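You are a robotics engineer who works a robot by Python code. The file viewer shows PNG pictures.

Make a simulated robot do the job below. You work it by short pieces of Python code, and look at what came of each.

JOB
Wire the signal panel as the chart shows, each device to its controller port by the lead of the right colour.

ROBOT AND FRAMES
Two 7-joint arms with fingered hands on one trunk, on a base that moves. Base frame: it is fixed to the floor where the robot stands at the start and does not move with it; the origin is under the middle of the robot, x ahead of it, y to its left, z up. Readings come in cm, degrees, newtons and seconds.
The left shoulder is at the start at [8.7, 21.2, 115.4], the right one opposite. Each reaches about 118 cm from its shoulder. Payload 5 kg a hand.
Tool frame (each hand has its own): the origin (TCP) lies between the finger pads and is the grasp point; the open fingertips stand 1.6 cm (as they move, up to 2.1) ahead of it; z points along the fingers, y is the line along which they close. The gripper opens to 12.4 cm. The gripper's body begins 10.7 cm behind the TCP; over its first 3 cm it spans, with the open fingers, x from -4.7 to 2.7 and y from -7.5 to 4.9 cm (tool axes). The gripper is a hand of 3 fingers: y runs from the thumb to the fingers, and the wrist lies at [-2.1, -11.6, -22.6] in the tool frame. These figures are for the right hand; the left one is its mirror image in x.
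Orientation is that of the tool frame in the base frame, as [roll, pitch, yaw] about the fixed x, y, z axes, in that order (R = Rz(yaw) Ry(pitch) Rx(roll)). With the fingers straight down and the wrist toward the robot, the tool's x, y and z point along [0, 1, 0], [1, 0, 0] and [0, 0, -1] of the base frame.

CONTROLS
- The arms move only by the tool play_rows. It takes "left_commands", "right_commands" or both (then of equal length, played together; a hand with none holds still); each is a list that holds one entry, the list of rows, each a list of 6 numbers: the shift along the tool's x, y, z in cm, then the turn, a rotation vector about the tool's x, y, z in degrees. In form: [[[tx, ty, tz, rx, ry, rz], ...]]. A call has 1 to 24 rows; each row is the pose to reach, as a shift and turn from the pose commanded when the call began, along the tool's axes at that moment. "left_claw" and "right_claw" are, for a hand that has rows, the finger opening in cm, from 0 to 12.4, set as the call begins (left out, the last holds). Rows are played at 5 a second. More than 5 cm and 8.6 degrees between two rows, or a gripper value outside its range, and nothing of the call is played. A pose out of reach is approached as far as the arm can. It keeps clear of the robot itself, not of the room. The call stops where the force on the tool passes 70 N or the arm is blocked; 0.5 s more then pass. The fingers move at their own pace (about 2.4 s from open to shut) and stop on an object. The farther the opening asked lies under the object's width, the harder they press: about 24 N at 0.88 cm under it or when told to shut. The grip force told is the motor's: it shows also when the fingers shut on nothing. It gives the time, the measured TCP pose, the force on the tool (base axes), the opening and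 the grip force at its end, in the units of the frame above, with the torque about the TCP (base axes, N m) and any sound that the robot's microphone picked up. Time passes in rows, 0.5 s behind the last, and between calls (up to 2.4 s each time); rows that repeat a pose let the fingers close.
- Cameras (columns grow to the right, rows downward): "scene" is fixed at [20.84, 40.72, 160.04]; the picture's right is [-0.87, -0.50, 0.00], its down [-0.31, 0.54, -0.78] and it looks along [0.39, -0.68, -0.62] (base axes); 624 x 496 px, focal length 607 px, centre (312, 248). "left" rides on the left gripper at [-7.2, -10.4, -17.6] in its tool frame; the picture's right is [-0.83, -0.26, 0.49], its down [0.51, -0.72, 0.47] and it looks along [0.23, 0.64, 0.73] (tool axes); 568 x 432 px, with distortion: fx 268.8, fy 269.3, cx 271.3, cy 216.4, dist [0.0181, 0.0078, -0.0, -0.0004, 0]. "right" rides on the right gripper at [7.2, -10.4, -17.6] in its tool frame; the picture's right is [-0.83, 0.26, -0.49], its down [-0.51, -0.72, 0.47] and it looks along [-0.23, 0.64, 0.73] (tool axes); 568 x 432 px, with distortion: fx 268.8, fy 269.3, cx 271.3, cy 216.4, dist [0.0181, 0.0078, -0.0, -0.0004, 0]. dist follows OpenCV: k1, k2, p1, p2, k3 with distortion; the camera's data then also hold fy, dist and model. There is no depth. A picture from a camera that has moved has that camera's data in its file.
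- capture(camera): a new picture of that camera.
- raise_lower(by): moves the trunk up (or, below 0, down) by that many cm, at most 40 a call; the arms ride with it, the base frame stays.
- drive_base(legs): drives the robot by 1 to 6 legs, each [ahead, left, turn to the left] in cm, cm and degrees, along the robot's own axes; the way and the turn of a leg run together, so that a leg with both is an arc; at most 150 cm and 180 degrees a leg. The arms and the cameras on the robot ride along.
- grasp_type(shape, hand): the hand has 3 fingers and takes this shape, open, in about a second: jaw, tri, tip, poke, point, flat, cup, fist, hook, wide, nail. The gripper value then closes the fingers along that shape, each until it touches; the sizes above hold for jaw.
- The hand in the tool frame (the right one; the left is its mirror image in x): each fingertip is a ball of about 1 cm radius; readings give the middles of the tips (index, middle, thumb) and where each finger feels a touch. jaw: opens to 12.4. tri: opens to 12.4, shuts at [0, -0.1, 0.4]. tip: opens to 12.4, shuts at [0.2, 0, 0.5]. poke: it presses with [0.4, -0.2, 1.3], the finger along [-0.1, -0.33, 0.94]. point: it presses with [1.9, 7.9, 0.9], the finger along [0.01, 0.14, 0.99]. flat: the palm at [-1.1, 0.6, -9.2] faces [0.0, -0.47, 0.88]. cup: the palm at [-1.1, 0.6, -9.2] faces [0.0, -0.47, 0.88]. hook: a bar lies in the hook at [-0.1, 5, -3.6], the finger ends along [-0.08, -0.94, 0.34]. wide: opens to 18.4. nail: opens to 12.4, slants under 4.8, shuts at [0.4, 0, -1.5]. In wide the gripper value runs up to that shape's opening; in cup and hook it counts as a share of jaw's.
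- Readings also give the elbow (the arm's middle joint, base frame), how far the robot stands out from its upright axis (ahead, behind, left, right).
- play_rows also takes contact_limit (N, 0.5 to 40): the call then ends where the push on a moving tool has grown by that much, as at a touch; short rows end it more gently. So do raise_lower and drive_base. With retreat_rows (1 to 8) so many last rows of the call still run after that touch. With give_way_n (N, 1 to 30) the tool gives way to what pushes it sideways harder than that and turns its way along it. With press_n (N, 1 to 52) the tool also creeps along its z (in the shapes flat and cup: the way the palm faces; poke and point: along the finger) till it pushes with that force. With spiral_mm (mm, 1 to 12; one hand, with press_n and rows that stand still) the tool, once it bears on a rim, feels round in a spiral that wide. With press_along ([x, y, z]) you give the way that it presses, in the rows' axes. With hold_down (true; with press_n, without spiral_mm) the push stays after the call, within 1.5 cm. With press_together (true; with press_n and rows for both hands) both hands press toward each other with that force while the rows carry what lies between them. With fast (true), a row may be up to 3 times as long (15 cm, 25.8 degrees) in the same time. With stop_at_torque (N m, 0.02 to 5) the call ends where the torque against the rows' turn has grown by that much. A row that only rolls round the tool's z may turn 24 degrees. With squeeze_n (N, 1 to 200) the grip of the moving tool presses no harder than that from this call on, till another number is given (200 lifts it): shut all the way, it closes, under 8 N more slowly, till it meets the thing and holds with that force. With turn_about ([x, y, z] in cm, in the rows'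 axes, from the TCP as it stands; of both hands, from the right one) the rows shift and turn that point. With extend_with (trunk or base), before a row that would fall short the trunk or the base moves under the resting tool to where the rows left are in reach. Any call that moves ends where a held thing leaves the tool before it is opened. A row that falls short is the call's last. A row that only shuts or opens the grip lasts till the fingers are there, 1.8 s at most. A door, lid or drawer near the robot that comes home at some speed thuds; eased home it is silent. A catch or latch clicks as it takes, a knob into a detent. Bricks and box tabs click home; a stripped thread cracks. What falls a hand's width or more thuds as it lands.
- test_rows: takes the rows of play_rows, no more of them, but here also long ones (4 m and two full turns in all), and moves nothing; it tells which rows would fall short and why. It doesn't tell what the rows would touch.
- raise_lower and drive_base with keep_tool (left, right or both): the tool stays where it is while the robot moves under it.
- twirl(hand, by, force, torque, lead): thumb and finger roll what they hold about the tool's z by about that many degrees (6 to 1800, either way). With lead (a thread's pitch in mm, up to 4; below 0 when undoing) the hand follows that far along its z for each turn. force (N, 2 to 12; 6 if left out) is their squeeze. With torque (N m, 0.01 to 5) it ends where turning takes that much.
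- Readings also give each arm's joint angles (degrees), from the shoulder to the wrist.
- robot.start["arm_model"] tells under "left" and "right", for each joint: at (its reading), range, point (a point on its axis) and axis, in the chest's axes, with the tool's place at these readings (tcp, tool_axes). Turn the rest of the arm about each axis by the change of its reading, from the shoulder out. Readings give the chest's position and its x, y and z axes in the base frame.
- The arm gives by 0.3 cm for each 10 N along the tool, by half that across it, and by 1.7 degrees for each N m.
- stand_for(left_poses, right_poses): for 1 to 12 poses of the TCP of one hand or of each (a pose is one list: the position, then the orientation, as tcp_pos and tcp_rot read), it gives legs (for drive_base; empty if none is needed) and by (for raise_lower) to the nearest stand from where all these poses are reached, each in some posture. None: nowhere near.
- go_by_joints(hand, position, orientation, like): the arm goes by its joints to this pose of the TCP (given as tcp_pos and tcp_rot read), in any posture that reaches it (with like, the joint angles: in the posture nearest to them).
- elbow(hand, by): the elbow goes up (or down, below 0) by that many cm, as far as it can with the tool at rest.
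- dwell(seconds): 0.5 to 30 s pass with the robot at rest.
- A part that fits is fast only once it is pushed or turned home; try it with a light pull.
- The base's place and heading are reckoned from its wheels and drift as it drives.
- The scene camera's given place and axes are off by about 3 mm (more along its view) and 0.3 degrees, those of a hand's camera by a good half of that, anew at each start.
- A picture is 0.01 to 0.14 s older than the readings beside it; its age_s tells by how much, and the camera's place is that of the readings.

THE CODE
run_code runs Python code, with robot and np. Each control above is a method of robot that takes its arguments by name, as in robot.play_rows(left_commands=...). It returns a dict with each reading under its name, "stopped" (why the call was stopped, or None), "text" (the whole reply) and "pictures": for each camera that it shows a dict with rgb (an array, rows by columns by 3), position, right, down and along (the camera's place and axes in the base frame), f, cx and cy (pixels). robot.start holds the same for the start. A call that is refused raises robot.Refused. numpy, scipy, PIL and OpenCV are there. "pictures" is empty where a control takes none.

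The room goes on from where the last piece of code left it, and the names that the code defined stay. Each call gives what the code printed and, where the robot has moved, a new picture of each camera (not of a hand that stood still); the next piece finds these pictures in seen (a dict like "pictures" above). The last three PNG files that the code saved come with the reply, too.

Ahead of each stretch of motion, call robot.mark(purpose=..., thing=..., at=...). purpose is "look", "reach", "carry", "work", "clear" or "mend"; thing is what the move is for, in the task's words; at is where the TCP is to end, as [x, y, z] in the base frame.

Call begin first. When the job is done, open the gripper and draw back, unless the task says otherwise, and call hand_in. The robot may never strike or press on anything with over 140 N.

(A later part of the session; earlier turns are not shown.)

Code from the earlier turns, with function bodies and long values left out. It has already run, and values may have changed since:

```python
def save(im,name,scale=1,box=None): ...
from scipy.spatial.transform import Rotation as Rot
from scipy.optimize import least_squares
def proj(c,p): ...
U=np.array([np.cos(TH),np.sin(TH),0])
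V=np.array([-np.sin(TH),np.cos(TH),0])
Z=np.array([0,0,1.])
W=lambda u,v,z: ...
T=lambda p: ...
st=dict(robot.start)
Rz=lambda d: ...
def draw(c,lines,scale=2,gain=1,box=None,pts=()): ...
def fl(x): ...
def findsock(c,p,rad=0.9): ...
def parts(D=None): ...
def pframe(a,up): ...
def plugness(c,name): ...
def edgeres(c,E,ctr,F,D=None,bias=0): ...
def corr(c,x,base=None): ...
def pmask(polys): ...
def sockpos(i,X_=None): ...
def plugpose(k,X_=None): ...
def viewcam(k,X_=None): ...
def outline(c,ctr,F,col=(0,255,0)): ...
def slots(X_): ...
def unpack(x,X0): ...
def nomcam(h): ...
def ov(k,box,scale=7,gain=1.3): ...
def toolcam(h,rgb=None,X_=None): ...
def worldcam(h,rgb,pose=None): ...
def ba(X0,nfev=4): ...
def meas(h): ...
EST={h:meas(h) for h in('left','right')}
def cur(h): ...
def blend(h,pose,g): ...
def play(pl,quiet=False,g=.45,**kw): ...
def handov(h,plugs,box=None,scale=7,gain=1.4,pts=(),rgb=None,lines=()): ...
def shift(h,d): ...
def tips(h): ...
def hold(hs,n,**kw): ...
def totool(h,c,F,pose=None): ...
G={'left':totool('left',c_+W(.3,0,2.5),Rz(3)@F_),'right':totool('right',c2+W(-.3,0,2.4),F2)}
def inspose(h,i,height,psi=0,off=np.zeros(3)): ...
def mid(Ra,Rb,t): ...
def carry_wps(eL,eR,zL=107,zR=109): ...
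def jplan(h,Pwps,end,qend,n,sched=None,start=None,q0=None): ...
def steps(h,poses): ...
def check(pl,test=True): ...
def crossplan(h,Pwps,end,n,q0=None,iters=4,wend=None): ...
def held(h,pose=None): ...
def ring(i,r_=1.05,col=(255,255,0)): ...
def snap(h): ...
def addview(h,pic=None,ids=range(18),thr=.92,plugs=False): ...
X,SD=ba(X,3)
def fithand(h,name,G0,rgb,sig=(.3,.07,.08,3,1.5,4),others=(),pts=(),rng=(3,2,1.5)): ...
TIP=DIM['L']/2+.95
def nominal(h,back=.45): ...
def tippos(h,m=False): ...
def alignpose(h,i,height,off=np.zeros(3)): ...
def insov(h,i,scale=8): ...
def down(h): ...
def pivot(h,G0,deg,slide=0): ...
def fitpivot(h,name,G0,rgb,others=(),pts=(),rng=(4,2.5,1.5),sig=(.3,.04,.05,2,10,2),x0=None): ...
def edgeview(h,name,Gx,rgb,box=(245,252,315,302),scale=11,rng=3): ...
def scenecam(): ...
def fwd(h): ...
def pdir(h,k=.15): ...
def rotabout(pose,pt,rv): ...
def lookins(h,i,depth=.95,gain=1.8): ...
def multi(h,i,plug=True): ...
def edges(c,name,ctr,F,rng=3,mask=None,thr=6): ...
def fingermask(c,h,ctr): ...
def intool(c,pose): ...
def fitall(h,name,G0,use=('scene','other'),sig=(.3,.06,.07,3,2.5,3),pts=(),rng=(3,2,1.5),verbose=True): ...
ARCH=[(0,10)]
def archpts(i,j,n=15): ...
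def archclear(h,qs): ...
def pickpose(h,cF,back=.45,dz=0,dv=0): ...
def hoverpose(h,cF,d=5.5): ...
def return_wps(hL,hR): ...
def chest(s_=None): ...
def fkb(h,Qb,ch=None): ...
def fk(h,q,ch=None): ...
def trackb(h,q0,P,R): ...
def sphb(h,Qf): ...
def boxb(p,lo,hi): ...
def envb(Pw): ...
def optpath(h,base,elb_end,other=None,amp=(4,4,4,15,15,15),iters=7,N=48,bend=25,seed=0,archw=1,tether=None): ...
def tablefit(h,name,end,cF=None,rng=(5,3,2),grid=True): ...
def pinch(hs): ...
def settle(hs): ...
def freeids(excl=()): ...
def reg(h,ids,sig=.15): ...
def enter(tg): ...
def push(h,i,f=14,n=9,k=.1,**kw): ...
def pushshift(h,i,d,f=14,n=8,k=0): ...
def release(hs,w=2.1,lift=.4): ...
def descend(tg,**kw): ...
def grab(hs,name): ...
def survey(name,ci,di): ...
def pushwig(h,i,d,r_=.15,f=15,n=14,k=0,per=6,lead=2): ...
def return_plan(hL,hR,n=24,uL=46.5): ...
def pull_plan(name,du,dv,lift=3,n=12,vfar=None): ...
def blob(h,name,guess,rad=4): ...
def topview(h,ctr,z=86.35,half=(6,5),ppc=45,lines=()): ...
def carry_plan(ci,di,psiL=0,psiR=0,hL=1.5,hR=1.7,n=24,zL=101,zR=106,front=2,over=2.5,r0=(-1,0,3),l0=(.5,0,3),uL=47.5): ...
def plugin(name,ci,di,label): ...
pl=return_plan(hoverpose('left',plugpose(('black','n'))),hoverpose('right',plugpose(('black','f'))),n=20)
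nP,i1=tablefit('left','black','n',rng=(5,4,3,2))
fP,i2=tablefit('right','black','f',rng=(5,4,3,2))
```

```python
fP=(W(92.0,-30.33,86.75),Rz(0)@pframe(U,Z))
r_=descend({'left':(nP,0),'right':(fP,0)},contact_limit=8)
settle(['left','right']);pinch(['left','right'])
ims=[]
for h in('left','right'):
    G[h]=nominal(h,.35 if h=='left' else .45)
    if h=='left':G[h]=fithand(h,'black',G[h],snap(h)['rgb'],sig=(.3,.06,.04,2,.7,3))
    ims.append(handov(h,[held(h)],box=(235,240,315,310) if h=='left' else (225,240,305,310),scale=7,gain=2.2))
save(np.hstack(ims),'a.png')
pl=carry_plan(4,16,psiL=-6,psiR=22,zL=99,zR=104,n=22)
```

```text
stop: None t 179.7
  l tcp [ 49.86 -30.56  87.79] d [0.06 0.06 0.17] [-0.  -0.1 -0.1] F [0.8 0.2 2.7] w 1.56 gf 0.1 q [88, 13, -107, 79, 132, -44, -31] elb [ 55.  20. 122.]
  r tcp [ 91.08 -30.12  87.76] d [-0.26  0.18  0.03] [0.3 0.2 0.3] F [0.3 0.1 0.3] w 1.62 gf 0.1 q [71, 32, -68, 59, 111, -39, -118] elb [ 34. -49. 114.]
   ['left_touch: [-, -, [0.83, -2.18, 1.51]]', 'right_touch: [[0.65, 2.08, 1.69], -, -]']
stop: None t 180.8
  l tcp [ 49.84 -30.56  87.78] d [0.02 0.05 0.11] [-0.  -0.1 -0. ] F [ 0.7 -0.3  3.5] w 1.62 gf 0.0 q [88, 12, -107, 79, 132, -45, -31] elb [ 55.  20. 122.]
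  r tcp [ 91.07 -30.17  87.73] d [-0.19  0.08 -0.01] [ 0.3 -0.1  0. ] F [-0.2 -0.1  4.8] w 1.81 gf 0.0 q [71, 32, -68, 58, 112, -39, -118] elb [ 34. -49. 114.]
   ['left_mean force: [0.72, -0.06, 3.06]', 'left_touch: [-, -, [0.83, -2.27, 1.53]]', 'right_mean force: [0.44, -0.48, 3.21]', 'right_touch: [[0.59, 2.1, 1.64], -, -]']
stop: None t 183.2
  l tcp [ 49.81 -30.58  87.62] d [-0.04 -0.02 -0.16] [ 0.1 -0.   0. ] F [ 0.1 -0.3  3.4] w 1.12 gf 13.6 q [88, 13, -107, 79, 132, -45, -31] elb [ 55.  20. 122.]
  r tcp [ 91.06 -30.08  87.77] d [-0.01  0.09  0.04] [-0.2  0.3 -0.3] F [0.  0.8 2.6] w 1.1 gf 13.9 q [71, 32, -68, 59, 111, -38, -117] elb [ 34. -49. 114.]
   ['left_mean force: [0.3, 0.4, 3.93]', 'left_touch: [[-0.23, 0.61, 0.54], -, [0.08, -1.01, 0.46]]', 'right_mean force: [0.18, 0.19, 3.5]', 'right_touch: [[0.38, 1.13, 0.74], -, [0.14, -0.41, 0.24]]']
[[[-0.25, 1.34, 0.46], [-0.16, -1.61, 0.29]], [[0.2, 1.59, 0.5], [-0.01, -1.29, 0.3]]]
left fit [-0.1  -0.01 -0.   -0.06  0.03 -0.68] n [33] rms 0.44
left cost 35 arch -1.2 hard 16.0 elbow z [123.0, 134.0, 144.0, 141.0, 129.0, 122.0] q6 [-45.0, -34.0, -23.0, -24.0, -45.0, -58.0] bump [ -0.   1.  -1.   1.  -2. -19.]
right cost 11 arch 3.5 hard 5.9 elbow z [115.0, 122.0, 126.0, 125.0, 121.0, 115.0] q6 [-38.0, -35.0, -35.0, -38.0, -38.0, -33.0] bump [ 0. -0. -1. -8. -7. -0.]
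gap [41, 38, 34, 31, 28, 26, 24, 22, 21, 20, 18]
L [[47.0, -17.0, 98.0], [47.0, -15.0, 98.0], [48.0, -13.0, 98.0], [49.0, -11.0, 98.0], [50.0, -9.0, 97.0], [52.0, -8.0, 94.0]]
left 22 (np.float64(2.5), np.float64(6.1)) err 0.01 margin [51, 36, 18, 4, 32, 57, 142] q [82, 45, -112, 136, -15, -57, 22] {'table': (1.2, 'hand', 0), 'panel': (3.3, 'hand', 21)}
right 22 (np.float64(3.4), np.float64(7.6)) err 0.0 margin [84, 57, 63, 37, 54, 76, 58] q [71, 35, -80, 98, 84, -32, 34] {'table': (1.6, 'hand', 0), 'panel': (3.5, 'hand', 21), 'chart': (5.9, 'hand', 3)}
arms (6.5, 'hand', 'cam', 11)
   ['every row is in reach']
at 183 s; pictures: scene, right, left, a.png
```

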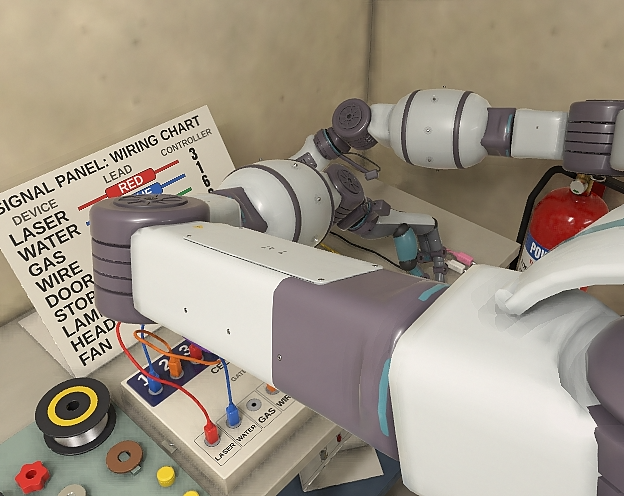

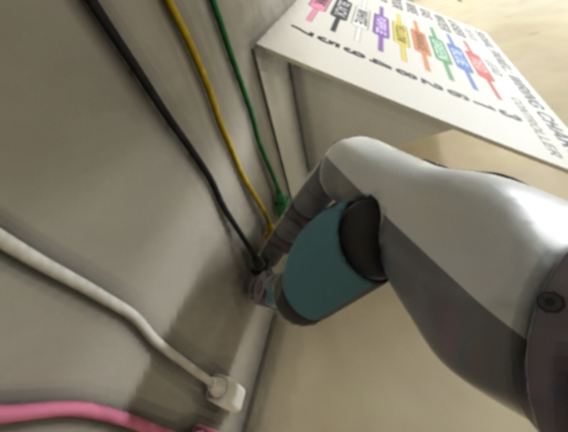

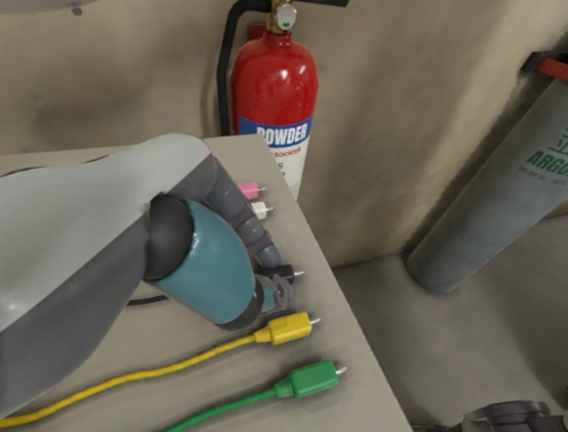

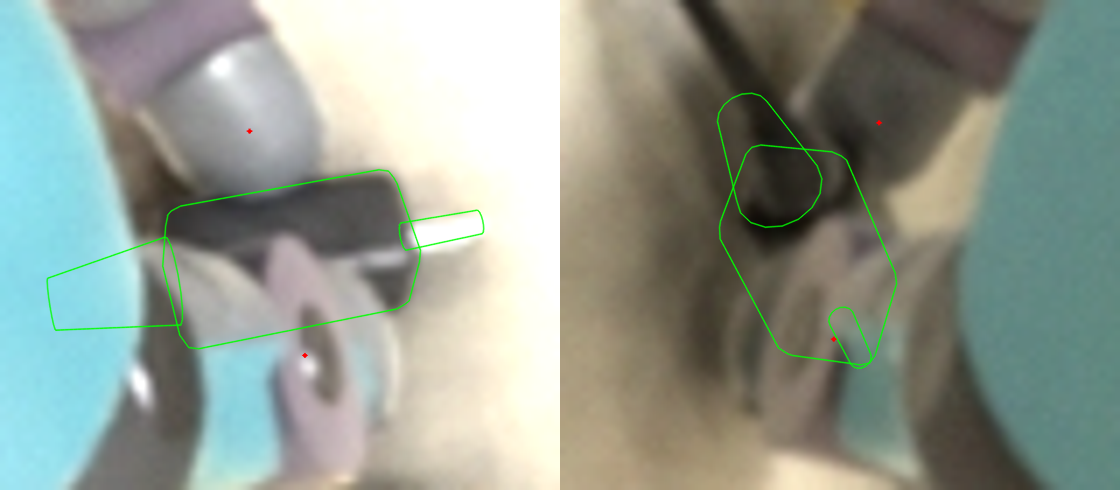

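```python
robot.mark(purpose='carry',thing='black lead',at=fl(pl['left'][-1][0]))
r_=play(pl,g=.8)
survey('black',4,16)
```

```text
stop: None t 188.1
  l tcp [52.34 -8.37 94.26] d [ 0.1   0.06 -0.23] [ 0.2  0.2 -0.1] F [-0.2 -0.6  0.5] w 1.33 gf 6.2 q [80, 46, -110, 136, -13, -56, 20] elb [ 46.  47. 120.]
  r tcp [66.08  1.78 94.07] d [-0.03 -0.19 -0.63] [-0.1 -0.3  0.1] F [-0.6 -0.   0. ] w 1.05 gf 6.6 q [69, 35, -78, 98, 83, -33, 33] elb [ 32. -51. 114.]
   ['left_touch: [[-0.29, 0.62, 0.47], -, [-0.14, -0.81, 0.21]]', 'right_touch: [[0.23, 0.81, 0.5], -, [0.1, -0.67, 0.45]]']
left sockets [15, 17] hand err [-0.01  0.02 -0.04] [ 0.06  0.   -0.03] res 0.4
left fit [ 0.05 -0.02  0.   -0.57 -0.06 -0.02] sd [1.8 1.4 1. ] hand err [-0.03  0.01 -0.02] n [39, 10] rms 0.35
right sockets [11] hand err [-0.03 -0.08 -0.07] [-0.03 -0.02  0.04] res 0.5
right fit [-0.06  0.12 -0.01  4.03 -0.73 -0.47] sd [2.5 1.  0.9] hand err [ 0.05  0.15 -0.06] n [19, 19, 0] rms 0.8
left tip [0.05 0.11 1.22] axis [-0.  0. -1.] est-meas [-0.04  0.01 -0.  ]
right tip [ 0.15 -0.07  1.07] axis [ 0.   -0.02 -1.  ] est-meas [0.02 0.1  0.  ]
at 188 s; pictures: scene, right, left, a.png
```

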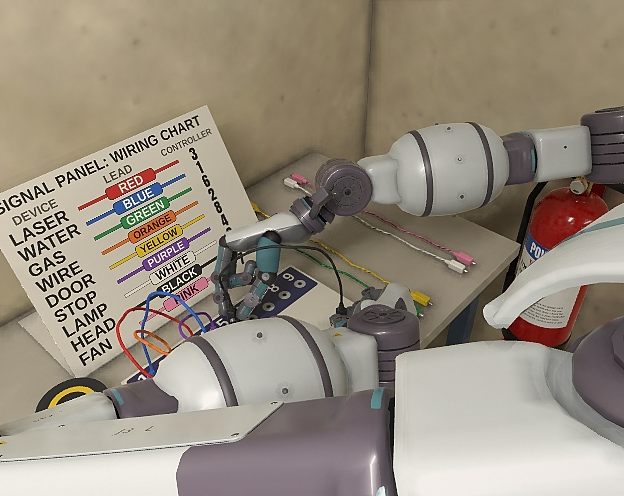

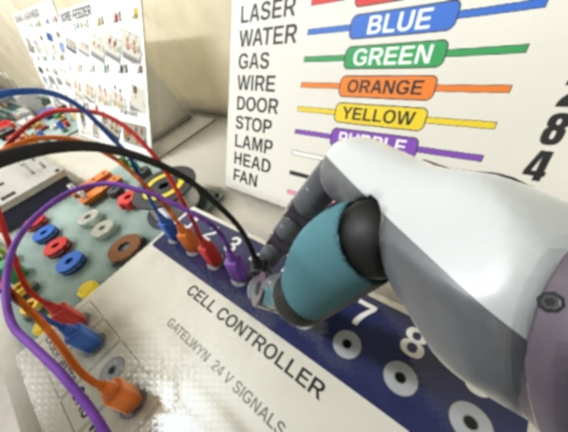

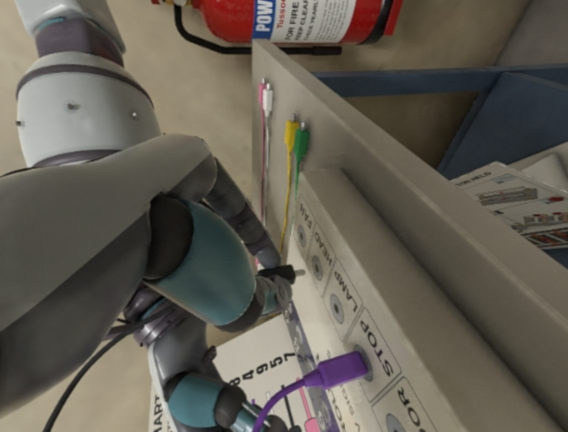

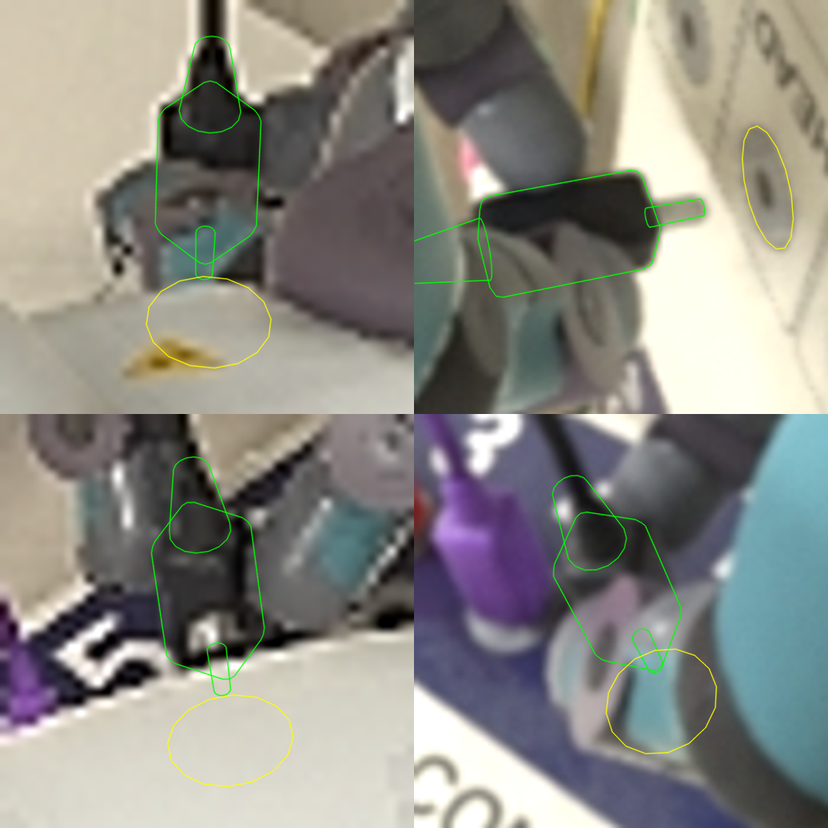

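```python
import inspect
from PIL import Image
s=robot.capture(camera='scene')['pictures']['scene']['rgb'];l=snap('left')['rgb'];r=snap('right')['rgb']
Image.fromarray(s).resize((1248,992),Image.LANCZOS).save('s.png')
Image.fromarray(np.hstack([l,r])).resize((1704,648),Image.LANCZOS).save('h.png')
save(multi('right',4),'m.png',1)
```

```text
at 188 s; pictures: s.png, h.png, m.png
```

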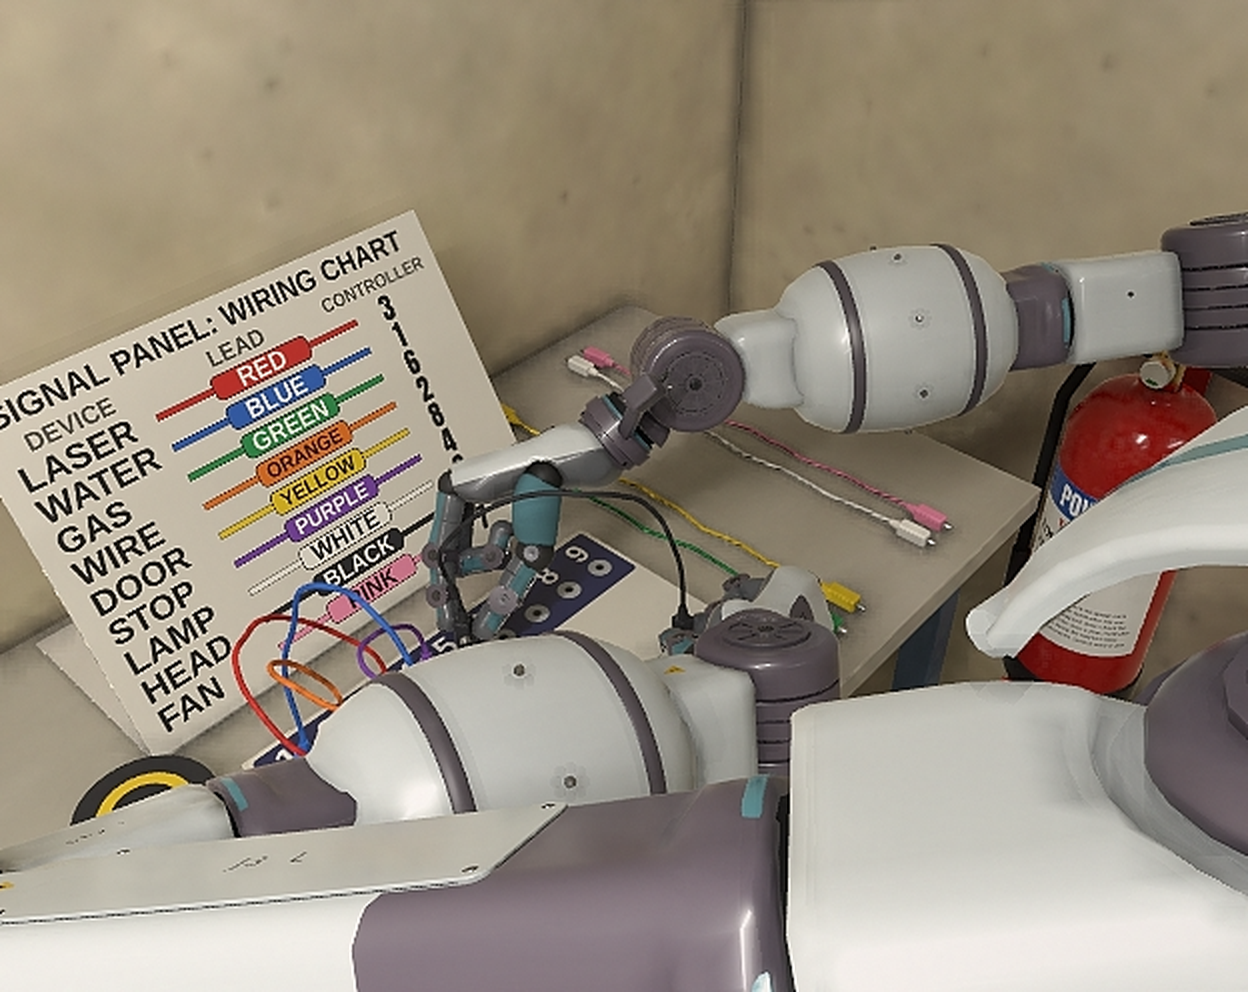

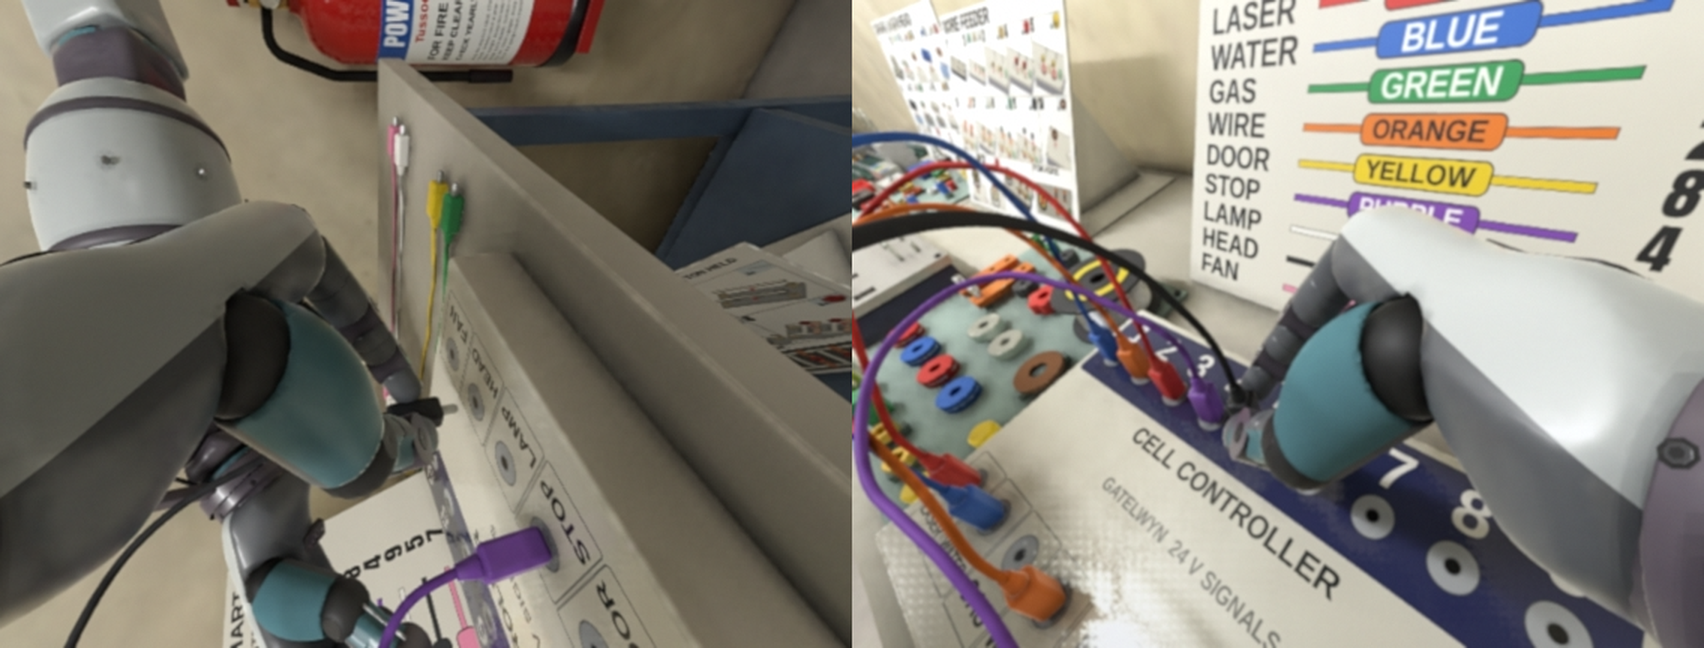

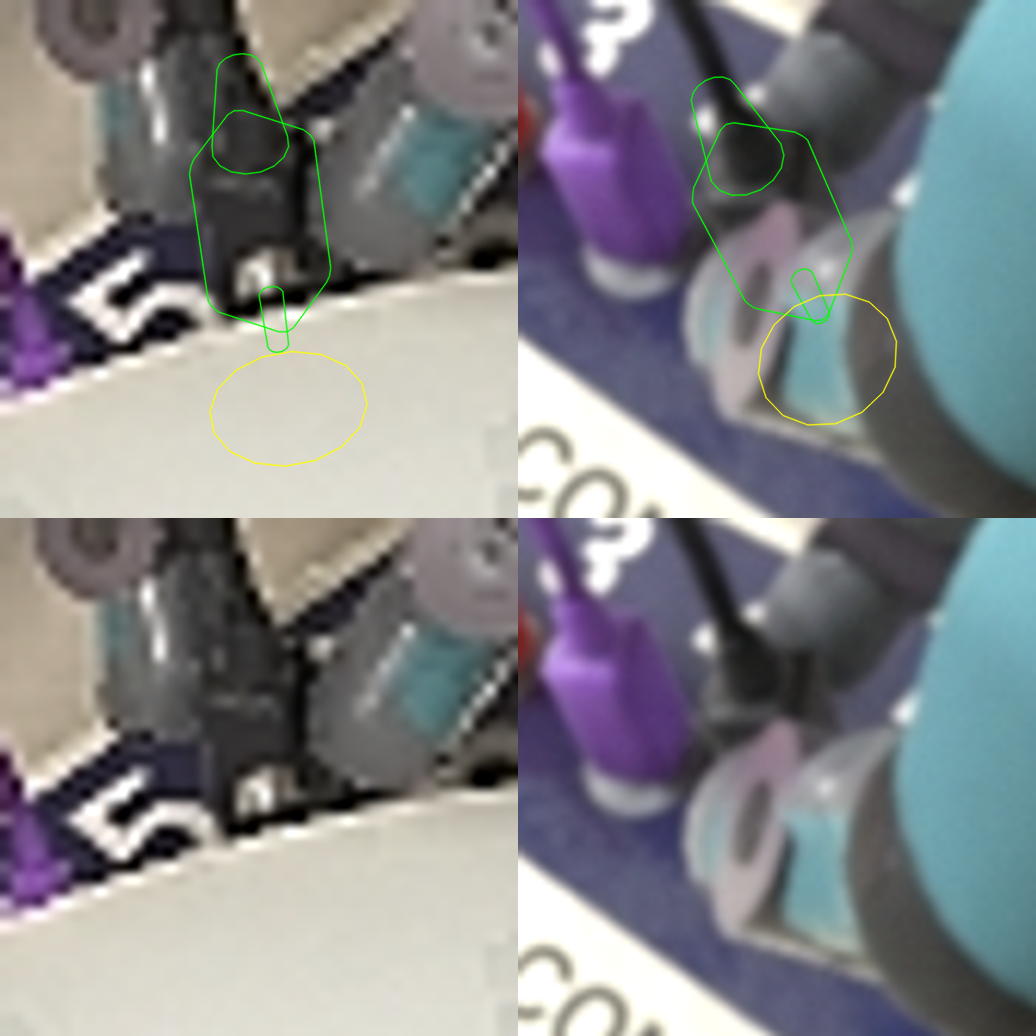

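```python
c=worldcam('right',snap('right')['rgb'])
for i in (6,7,8,11): print(i,findsock(c,sockpos(i),1.0),proj(c,sockpos(i)))
def gam(c,g=.5):
    c=dict(c);c['rgb']=(255*(np.asarray(c['rgb'])/255.)**g).astype(np.uint8);return c
cs=gam(scenecam());uv=proj(cs,held('right')[0]);b=(uv[0]-20,uv[1]-22,uv[0]+20,uv[1]+18)
cr=gam(c);uv2=proj(cr,held('right')[0]);b2=(uv2[0]-25,uv2[1]-32,uv2[0]+25,uv2[1]+18)
A=np.hstack([draw(cs,outline(cs,*held('right')),13,1,b)[:500,:500],draw(cs,[],13,1,b)[:500,:500]])
B=np.hstack([draw(cr,outline(cr,*held('right')),10.4,1,b2)[:500,:500],draw(cr,[],10.4,1,b2)[:500,:500]])
save(np.vstack([A,B]),'a.png');print(b,b2,G['right'],nominal('right',.5))
save(draw(c,sum([ring(i) for i in (6,7,8,11)],[]),3,1,(80,280,520,432)),'b.png')
```

```text
6 (array([346.77, 342.7 ]), np.float32(0.8152997), array([ 63.29, -18.47,  90.02]), array([[[43, 46, 72],
        [43, 45, 72],
        [43, 47, 73],
        ...,
        [55, 55, 77],
        [61, 61, 81],
        [62, 62, 83]],

       [[42, 45, 75],
        [42, 45, 76],
        [41, 45, 76],
        ...,
        [45, 46, 73],
        [45, 46, 73],
        [47, 49, 76]],

       [[42, 45, 78],
        [41, 45, 77],
        [42, 46, 78],
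        ...,
        [44, 46, 77],
        [45, 47, 77],
        [44, 47, 77]],

       ...,

       [[30, 31, 46],
        [30, 31, 46],
        [31, 32, 47],
        ...,
        [52, 60, 57],
        [51, 62, 59],
        [50, 63, 61]],

       [[30, 32, 48],
        [31, 32, 48],
        [32, 33, 48],
        ...,
        [51, 60, 57],
        [50, 62, 59],
        [49, 63, 61]],

       [[31, 32, 48],
        [31, 32, 49],
        [31, 33, 49],
        ...,
        [50, 61, 58],
        [48, 62, 60],
        [48, 63, 61]]], shape=(89, 89, 3), dtype=uint8)) [346.77 345.05]
7 (array([400.08, 376.55]), np.float32(0.79961807), array([ 62.44, -22.19,  90.02]), array([[[ 0,  0,  0],
        [ 0,  0,  0],
        [ 0,  0,  0],
        ...,
        [53, 55, 76],
        [48, 51, 72],
        [50, 53, 74]],

       [[ 0,  0,  0],
        [ 0,  0,  0],
        [ 0,  0,  0],
        ...,
        [41, 45, 73],
        [42, 47, 74],
        [41, 46, 73]],

       [[ 0,  0,  0],
        [ 0,  0,  0],
        [ 0,  0,  0],
        ...,
        [41, 45, 77],
        [42, 48, 78],
        [42, 47, 77]],

       ...,

       [[48, 48, 52],
        [48, 48, 52],
        [47, 45, 51],
        ...,
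        [29, 31, 45],
        [30, 32, 46],
        [30, 32, 45]],

       [[60, 59, 61],
        [54, 53, 56],
        [52, 50, 54],
        ...,
        [30, 32, 47],
        [31, 32, 47],
        [30, 32, 47]],

       [[84, 82, 81],
        [75, 73, 73],
        [70, 68, 69],
        ...,
        [31, 31, 47],
        [31, 32, 48],
        [31, 33, 48]]], shape=(89, 89, 3), dtype=uint8)) [400.28 379.11]
8 (array([468.77, 418.93]), np.float32(0.35225102), array([ 61.7 , -25.84,  90.02]), array([[[  0,   0,   0],
        [  0,   0,   0],
        [  0,   0,   0],
        ...,
        [  0,   0,   0],
        [  0,   0,   0],
        [  0,   0,   0]],

       [[  0,   0,   0],
        [  0,   0,   0],
        [  0,   0,   0],
        ...,
        [  0,   0,   0],
        [  0,   0,   0],
        [  0,   0,   0]],

       [[  0,   0,   0],
        [  0,   0,   0],
        [  0,   0,   0],
        ...,
        [  0,   0,   0],
        [  0,   0,   0],
        [  3,   4,   6]],

       ...,

       [[113, 108, 104],
        [112, 107, 103],
        [114, 111, 106],
        ...,
        [ 47,  46,  53],
        [ 48,  47,  53],
        [ 47,  46,  53]],

       [[110, 105, 101],
        [107, 102,  98],
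        [106, 102,  98],
        ...,
        [ 49,  47,  53],
        [ 48,  47,  53],
        [ 47,  46,  52]],

       [[107, 102,  98],
        [106, 101,  98],
        [104, 100,  97],
        ...,
        [ 48,  48,  52],
        [ 48,  47,  53],
        [ 47,  46,  52]]], shape=(89, 89, 3), dtype=uint8)) [470.81 424.55]
11 (array([111.48, 369.7 ]), np.float32(0.97392184), array([54.34, -0.85, 90.02]), array([[[ 87,  52, 110],
        [ 87,  52, 110],
        [ 88,  52, 111],
        ...,
        [130, 126, 115],
        [134, 129, 120],
        [138, 133, 123]],

       [[ 81,  48, 102],
        [ 81,  48, 101],
        [ 81,  48, 102],
        ...,
        [131, 128, 115],
        [136, 132, 120],
        [140, 135, 123]],

       [[ 76,  45,  93],
        [ 76,  46,  93],
        [ 77,  47,  94],
        ...,
        [133, 128, 115],
        [139, 133, 120],
        [144, 138, 124]],

       ...,

       [[189, 184, 166],
        [189, 185, 167],
        [190, 185, 168],
        ...,
        [151, 145, 126],
        [152, 146, 126],
        [153, 147, 127]],

       [[189, 184, 166],
        [189, 185, 167],
        [190, 185, 168],
        ...,
        [152, 146, 127],
        [153, 147, 127],
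        [153, 147, 127]],

       [[189, 184, 166],
        [189, 184, 166],
        [189, 183, 166],
        ...,
        [153, 147, 128],
        [153, 147, 128],
        [153, 147, 128]]], shape=(89, 89, 3), dtype=uint8)) [111.38 371.17]
(np.float64(211.57252706069514), np.float64(293.24263044670766), np.float64(251.57252706069514), np.float64(333.24263044670766)) (np.float64(236.10601995877926), np.float64(242.5572951911878), np.float64(286.10601995877926), np.float64(292.5572951911878)) (array([0.23, 0.09, 1.14]), array([[-0.72, -0.06, -0.7 ],
       [-0.01,  1.  , -0.07],
       [ 0.7 , -0.04, -0.71]])) (array([ 0.2 , -0.07,  1.18]), array([[-0.71,  0.  , -0.71],
       [ 0.  ,  1.  , -0.  ],
       [ 0.71, -0.  , -0.71]]))
at 188 s; pictures: a.png, b.png
```

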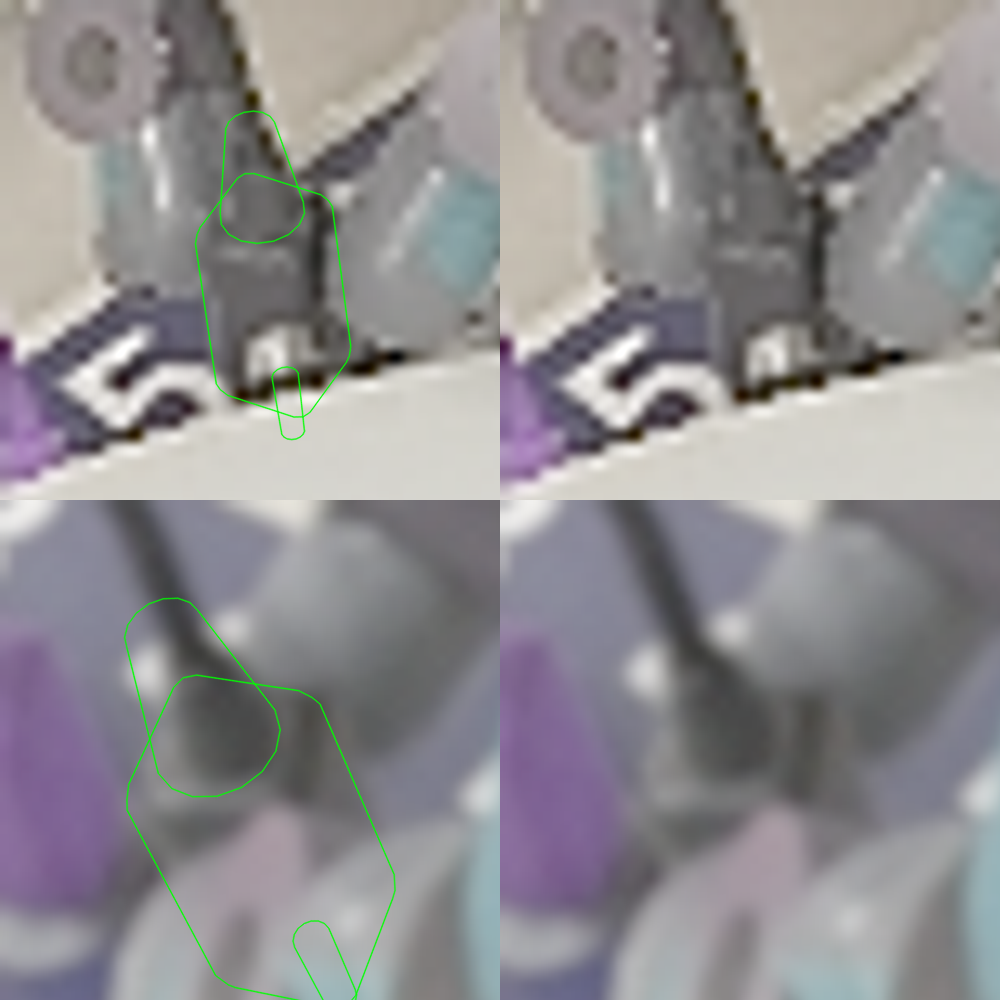

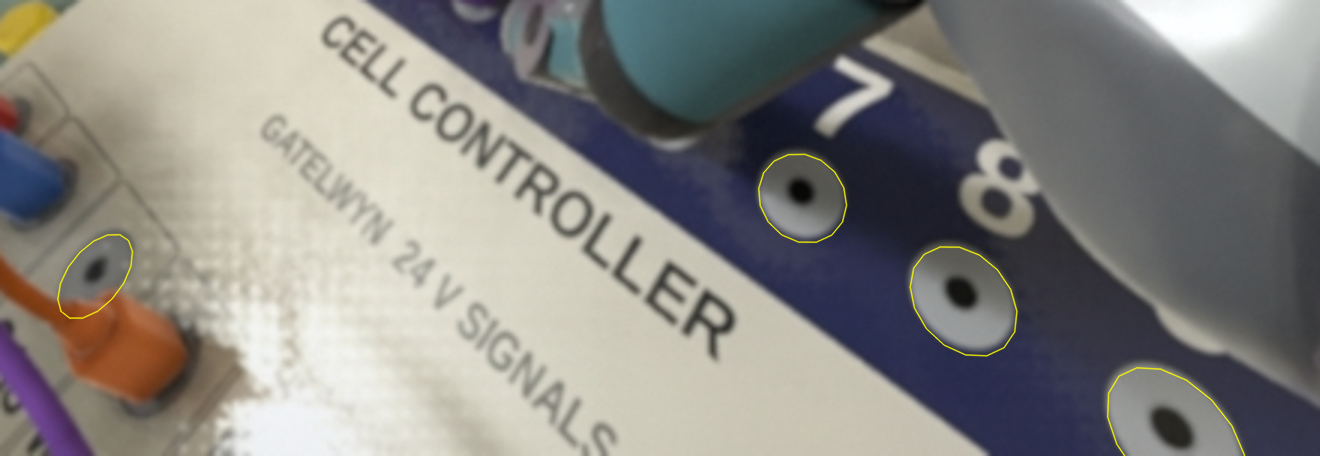

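```python
def reg(h,ids,sig=.15,thr=.75,base=None):
    if base is not None:EST[h]=base
    c=worldcam(h,snap(h)['rgb']);ob=[]
    for i in ids:
        x=findsock(c,sockpos(i),1.0)
        if x is not None and x[1]>thr and np.linalg.norm(x[0]-proj(c,sockpos(i)))<5:ob.append((i,x[0]))
    if not ob:print('no sockets');return np.zeros(3)
    p=cur(h)[0]
    def res(d):
        M=Rot.from_rotvec(np.radians(d[3:])).as_matrix()
        return np.concatenate([(proj(c,p+M.T@(sockpos(i)-d[:3]-p))-uv)/.4 for i,uv in ob]+[d[:3]/sig,d[3:]/.2])
    f=least_squares(res,np.zeros(6));print(h,'sockets',[i for i,_ in ob],'hand err',T(f.x[:3]),T(f.x[3:]),'res',np.abs(f.fun).max().round(1))
    EST[h]=(p+f.x[:3],Rot.from_rotvec(np.radians(f.x[3:])).as_matrix()@cur(h)[1])
E0=cur('right');G0r=G['right']
print('est-meas',T(cur('right')[0]-meas('right')[0]))
reg('right',[6,7,11])
print('est-meas',T(cur('right')[0]-meas('right')[0]))
def show(Gs):
    c=worldcam('right',snap('right')['rgb']);cs=gam(scenecam());cr=gam(c);p,R=cur('right');A=[];B=[]
    for g in Gs:
        hp=(p+R@g[0],R@g[1]);print('tip',T(hp[0]+hp[1][:,0]*TIP-sockpos(4)))
        A.append(draw(cs,outline(cs,*hp),13,1,b)[:500,:500]);B.append(draw(cr,outline(cr,*hp),10.4,1,b2)[:500,:500])
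    save(np.vstack([np.hstack(A),np.hstack(B)]),'a.png')
g1,e=fitall('right','black',nominal('right',.5),sig=(.3,.06,.06,3,2,2.5))
show([G0r,nominal('right',.5),g1]);print([p.round(2).tolist() for p in parts()][1][:6],TIP)
```

```text
est-meas [0.02 0.1  0.  ]
right sockets [6, 7, 11] hand err [-0.1  -0.06 -0.08] [ 0.01  0.01 -0.09] res 0.7
est-meas [-0.08  0.05 -0.08]
right fit [-0.11  0.11  0.03  3.39 -0.86  0.  ] sd [2.4 1.  0.9] hand err [ 0.05  0.1  -0.02] n [17, 19, 0] rms 0.72
tip [ 0.05 -0.13  0.98]
tip [-0.09 -0.15  0.93]
tip [ 0.07 -0.16  1.04]
[[-1.4, 0.5, 0.0], [-1.4, 0.46, 0.19], [-1.4, 0.35, 0.35], [-1.4, 0.19, 0.46], [-1.4, 0.0, 0.5], [-1.4, -0.19, 0.46]] 2.3451226963242067
at 188 s; pictures: a.png
```

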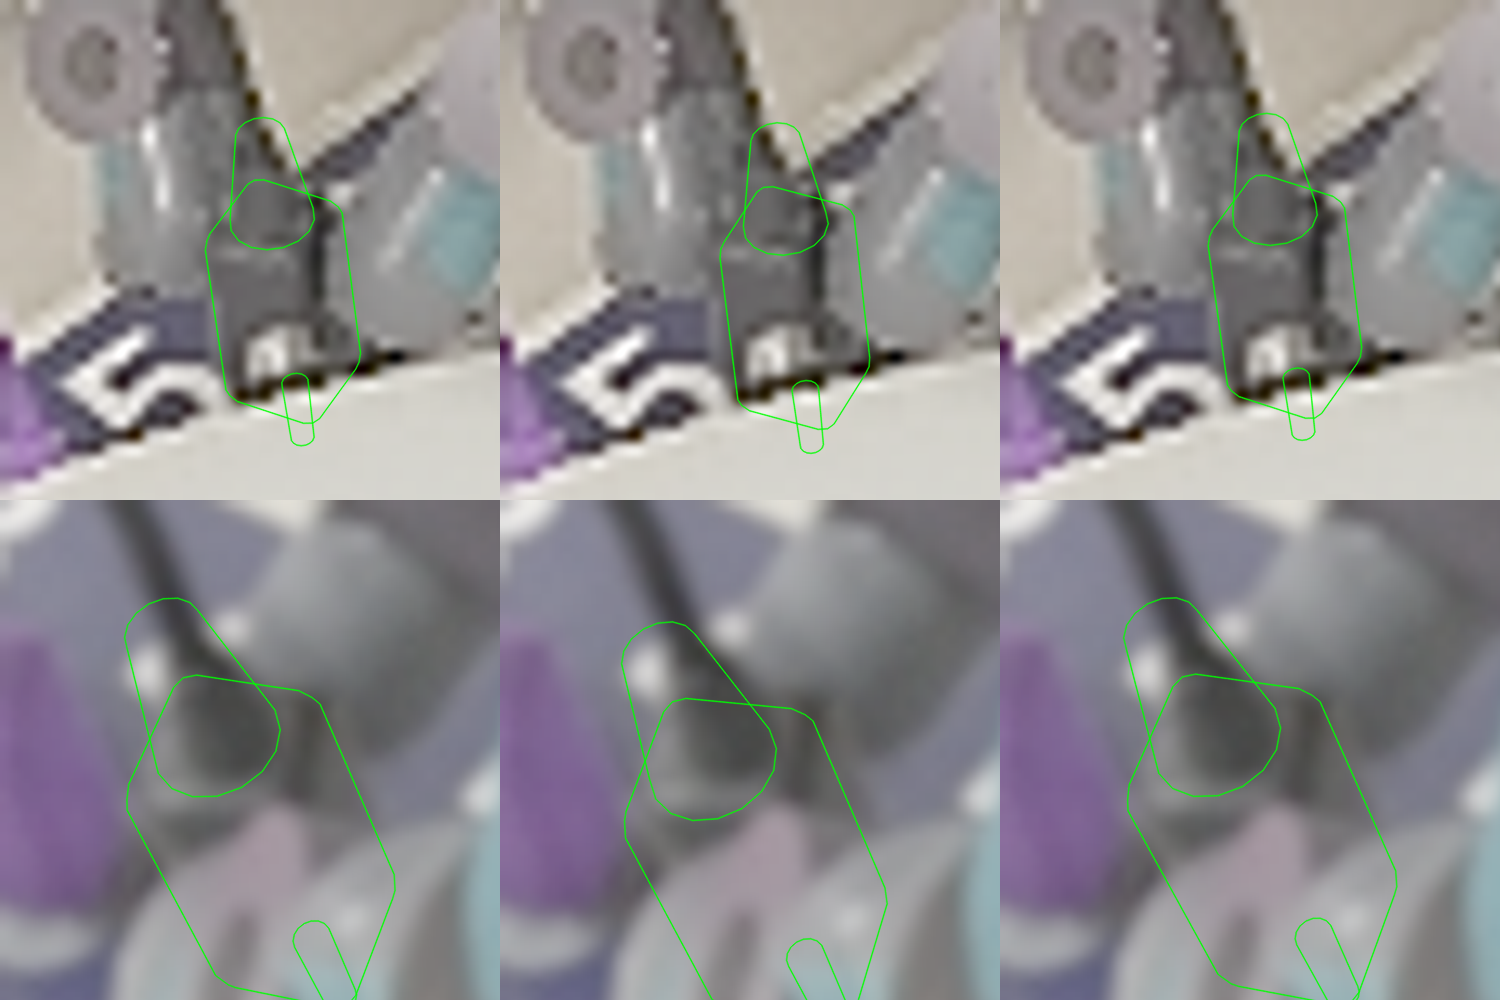

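```python
nm=nominal('right',.5)
G['right']=((g1[0]*.6+nm[0]*.4),g1[1]);EST['right']=(cur('right')[0]+e*.5,cur('right')[1])
print(T(tippos('right')-sockpos(4)))
print(plugin('black',4,16,'black plugs into HEAD and port 5'))
```

```text
[ 0.04 -0.12  0.99]
stop: None t 189.8
  l tcp [52.14 -8.57 93.06] d [-0.1  -0.11  0.15] [-0.   0.   0.2] F [-0.2  0.2  0.2] w 1.19 gf 6.4 q [78, 45, -110, 135, -16, -56, 20] elb [ 46.  46. 119.]
  r tcp [66.29  1.96 93.1 ] d [0.28 0.01 0.25] [-0.2  0.1  0.1] F [-0.4 -0.3  1.3] w 0.9 gf 6.5 q [68, 34, -78, 97, 85, -32, 31] elb [ 32. -51. 113.]
   ['left_touch: [[-0.18, 0.63, 0.56], -, [-0.06, -0.78, 0.37]]', 'right_touch: [[0.24, 0.8, 0.49], -, [0.14, -0.63, 0.41]]']
left push: tip [ 0.04 -0.11 -0.92] F [-3.7  0.5 14.2] gf 14.2 [] [[-0.41, 1.31, 0.59], [0.09, -1.43, 0.28]]
(False, False)
at 193 s; pictures: scene, right, left, a.png
```

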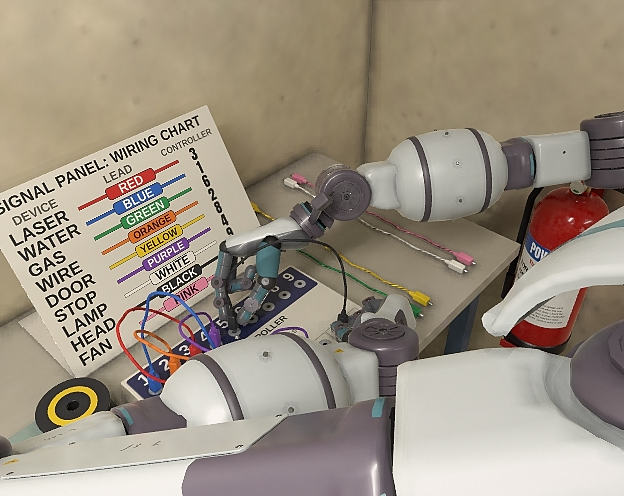

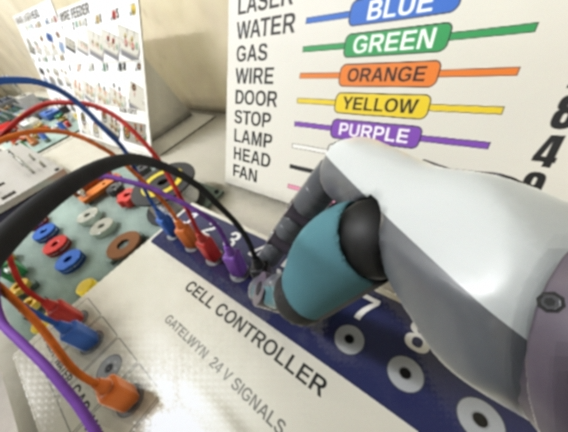

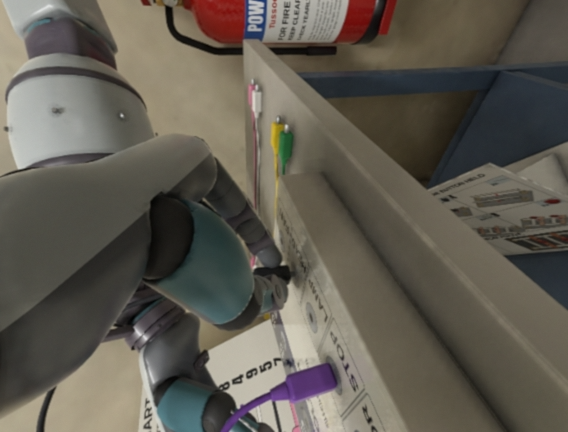

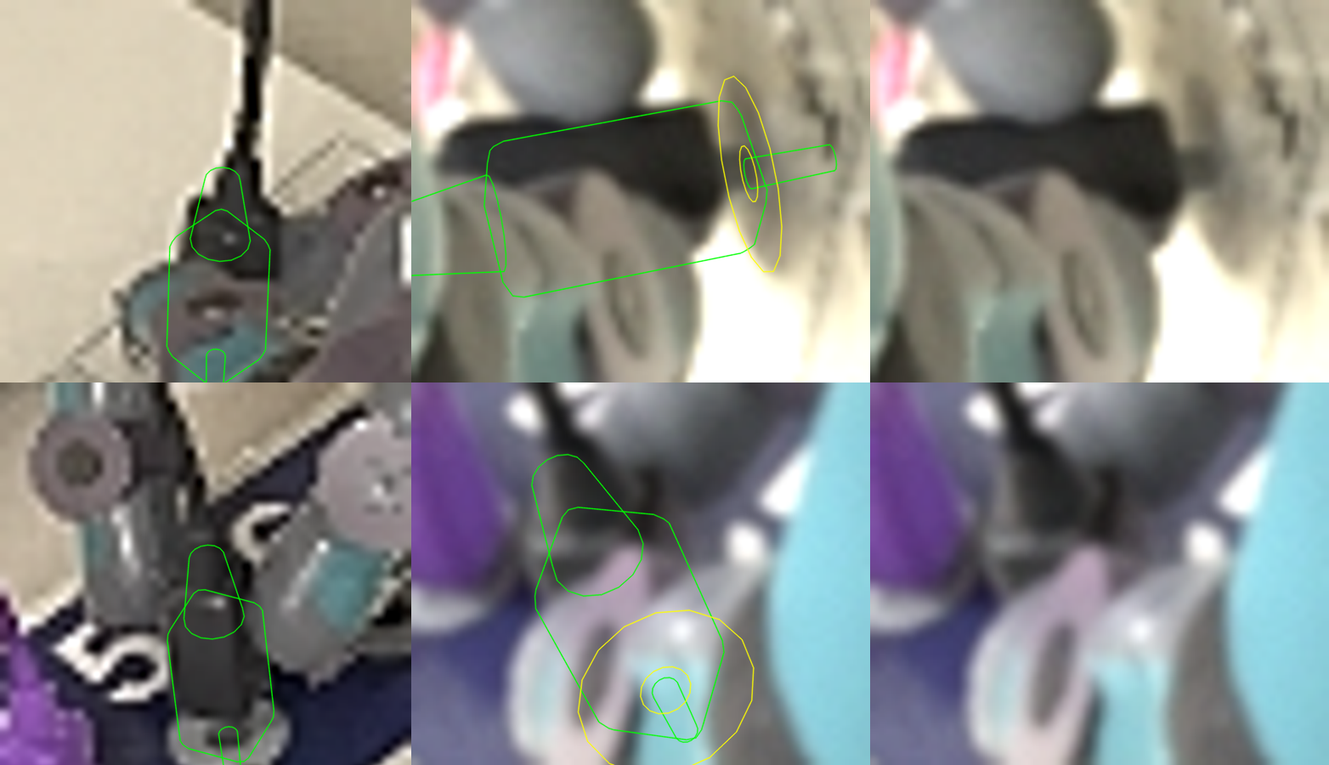

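```python
robot.mark(purpose='work',thing='black plug into HEAD',at=fl(alignpose('left',16,-.95)[0]))
okL=pushwig('left',16,U*.24+V*.22,r_=.12,n=10,k=.05,lead=3);okR=False
if okL:
    robot.mark(purpose='work',thing='black plug into port 5',at=fl(alignpose('right',4,-.95)[0]))
    okR=pushwig('right',4,fwd('right')*.1-U*.08,r_=.14,n=11,k=.07,lead=3,f=14)
print(okL,okR)
save(np.vstack([lookins('left',16),lookins('right',4)]),'a.png',.85)
```

```text
left push: tip [ 0.08 -0.04 -1.2 ] F [-6.4  0.4 13.5] gf 13.8 ['heard: snap'] [[-0.41, 1.31, 0.59], [-0.17, -1.6, 0.26]]
right push: tip [ 0.1   0.01 -1.36] F [ 0.  -2.9 10.2] gf 14.4 ['heard: snap'] [[0.37, 1.11, 0.37], [0.06, -1.12, 0.26]]
True True
at 198 s; pictures: scene, right, left, a.png
```

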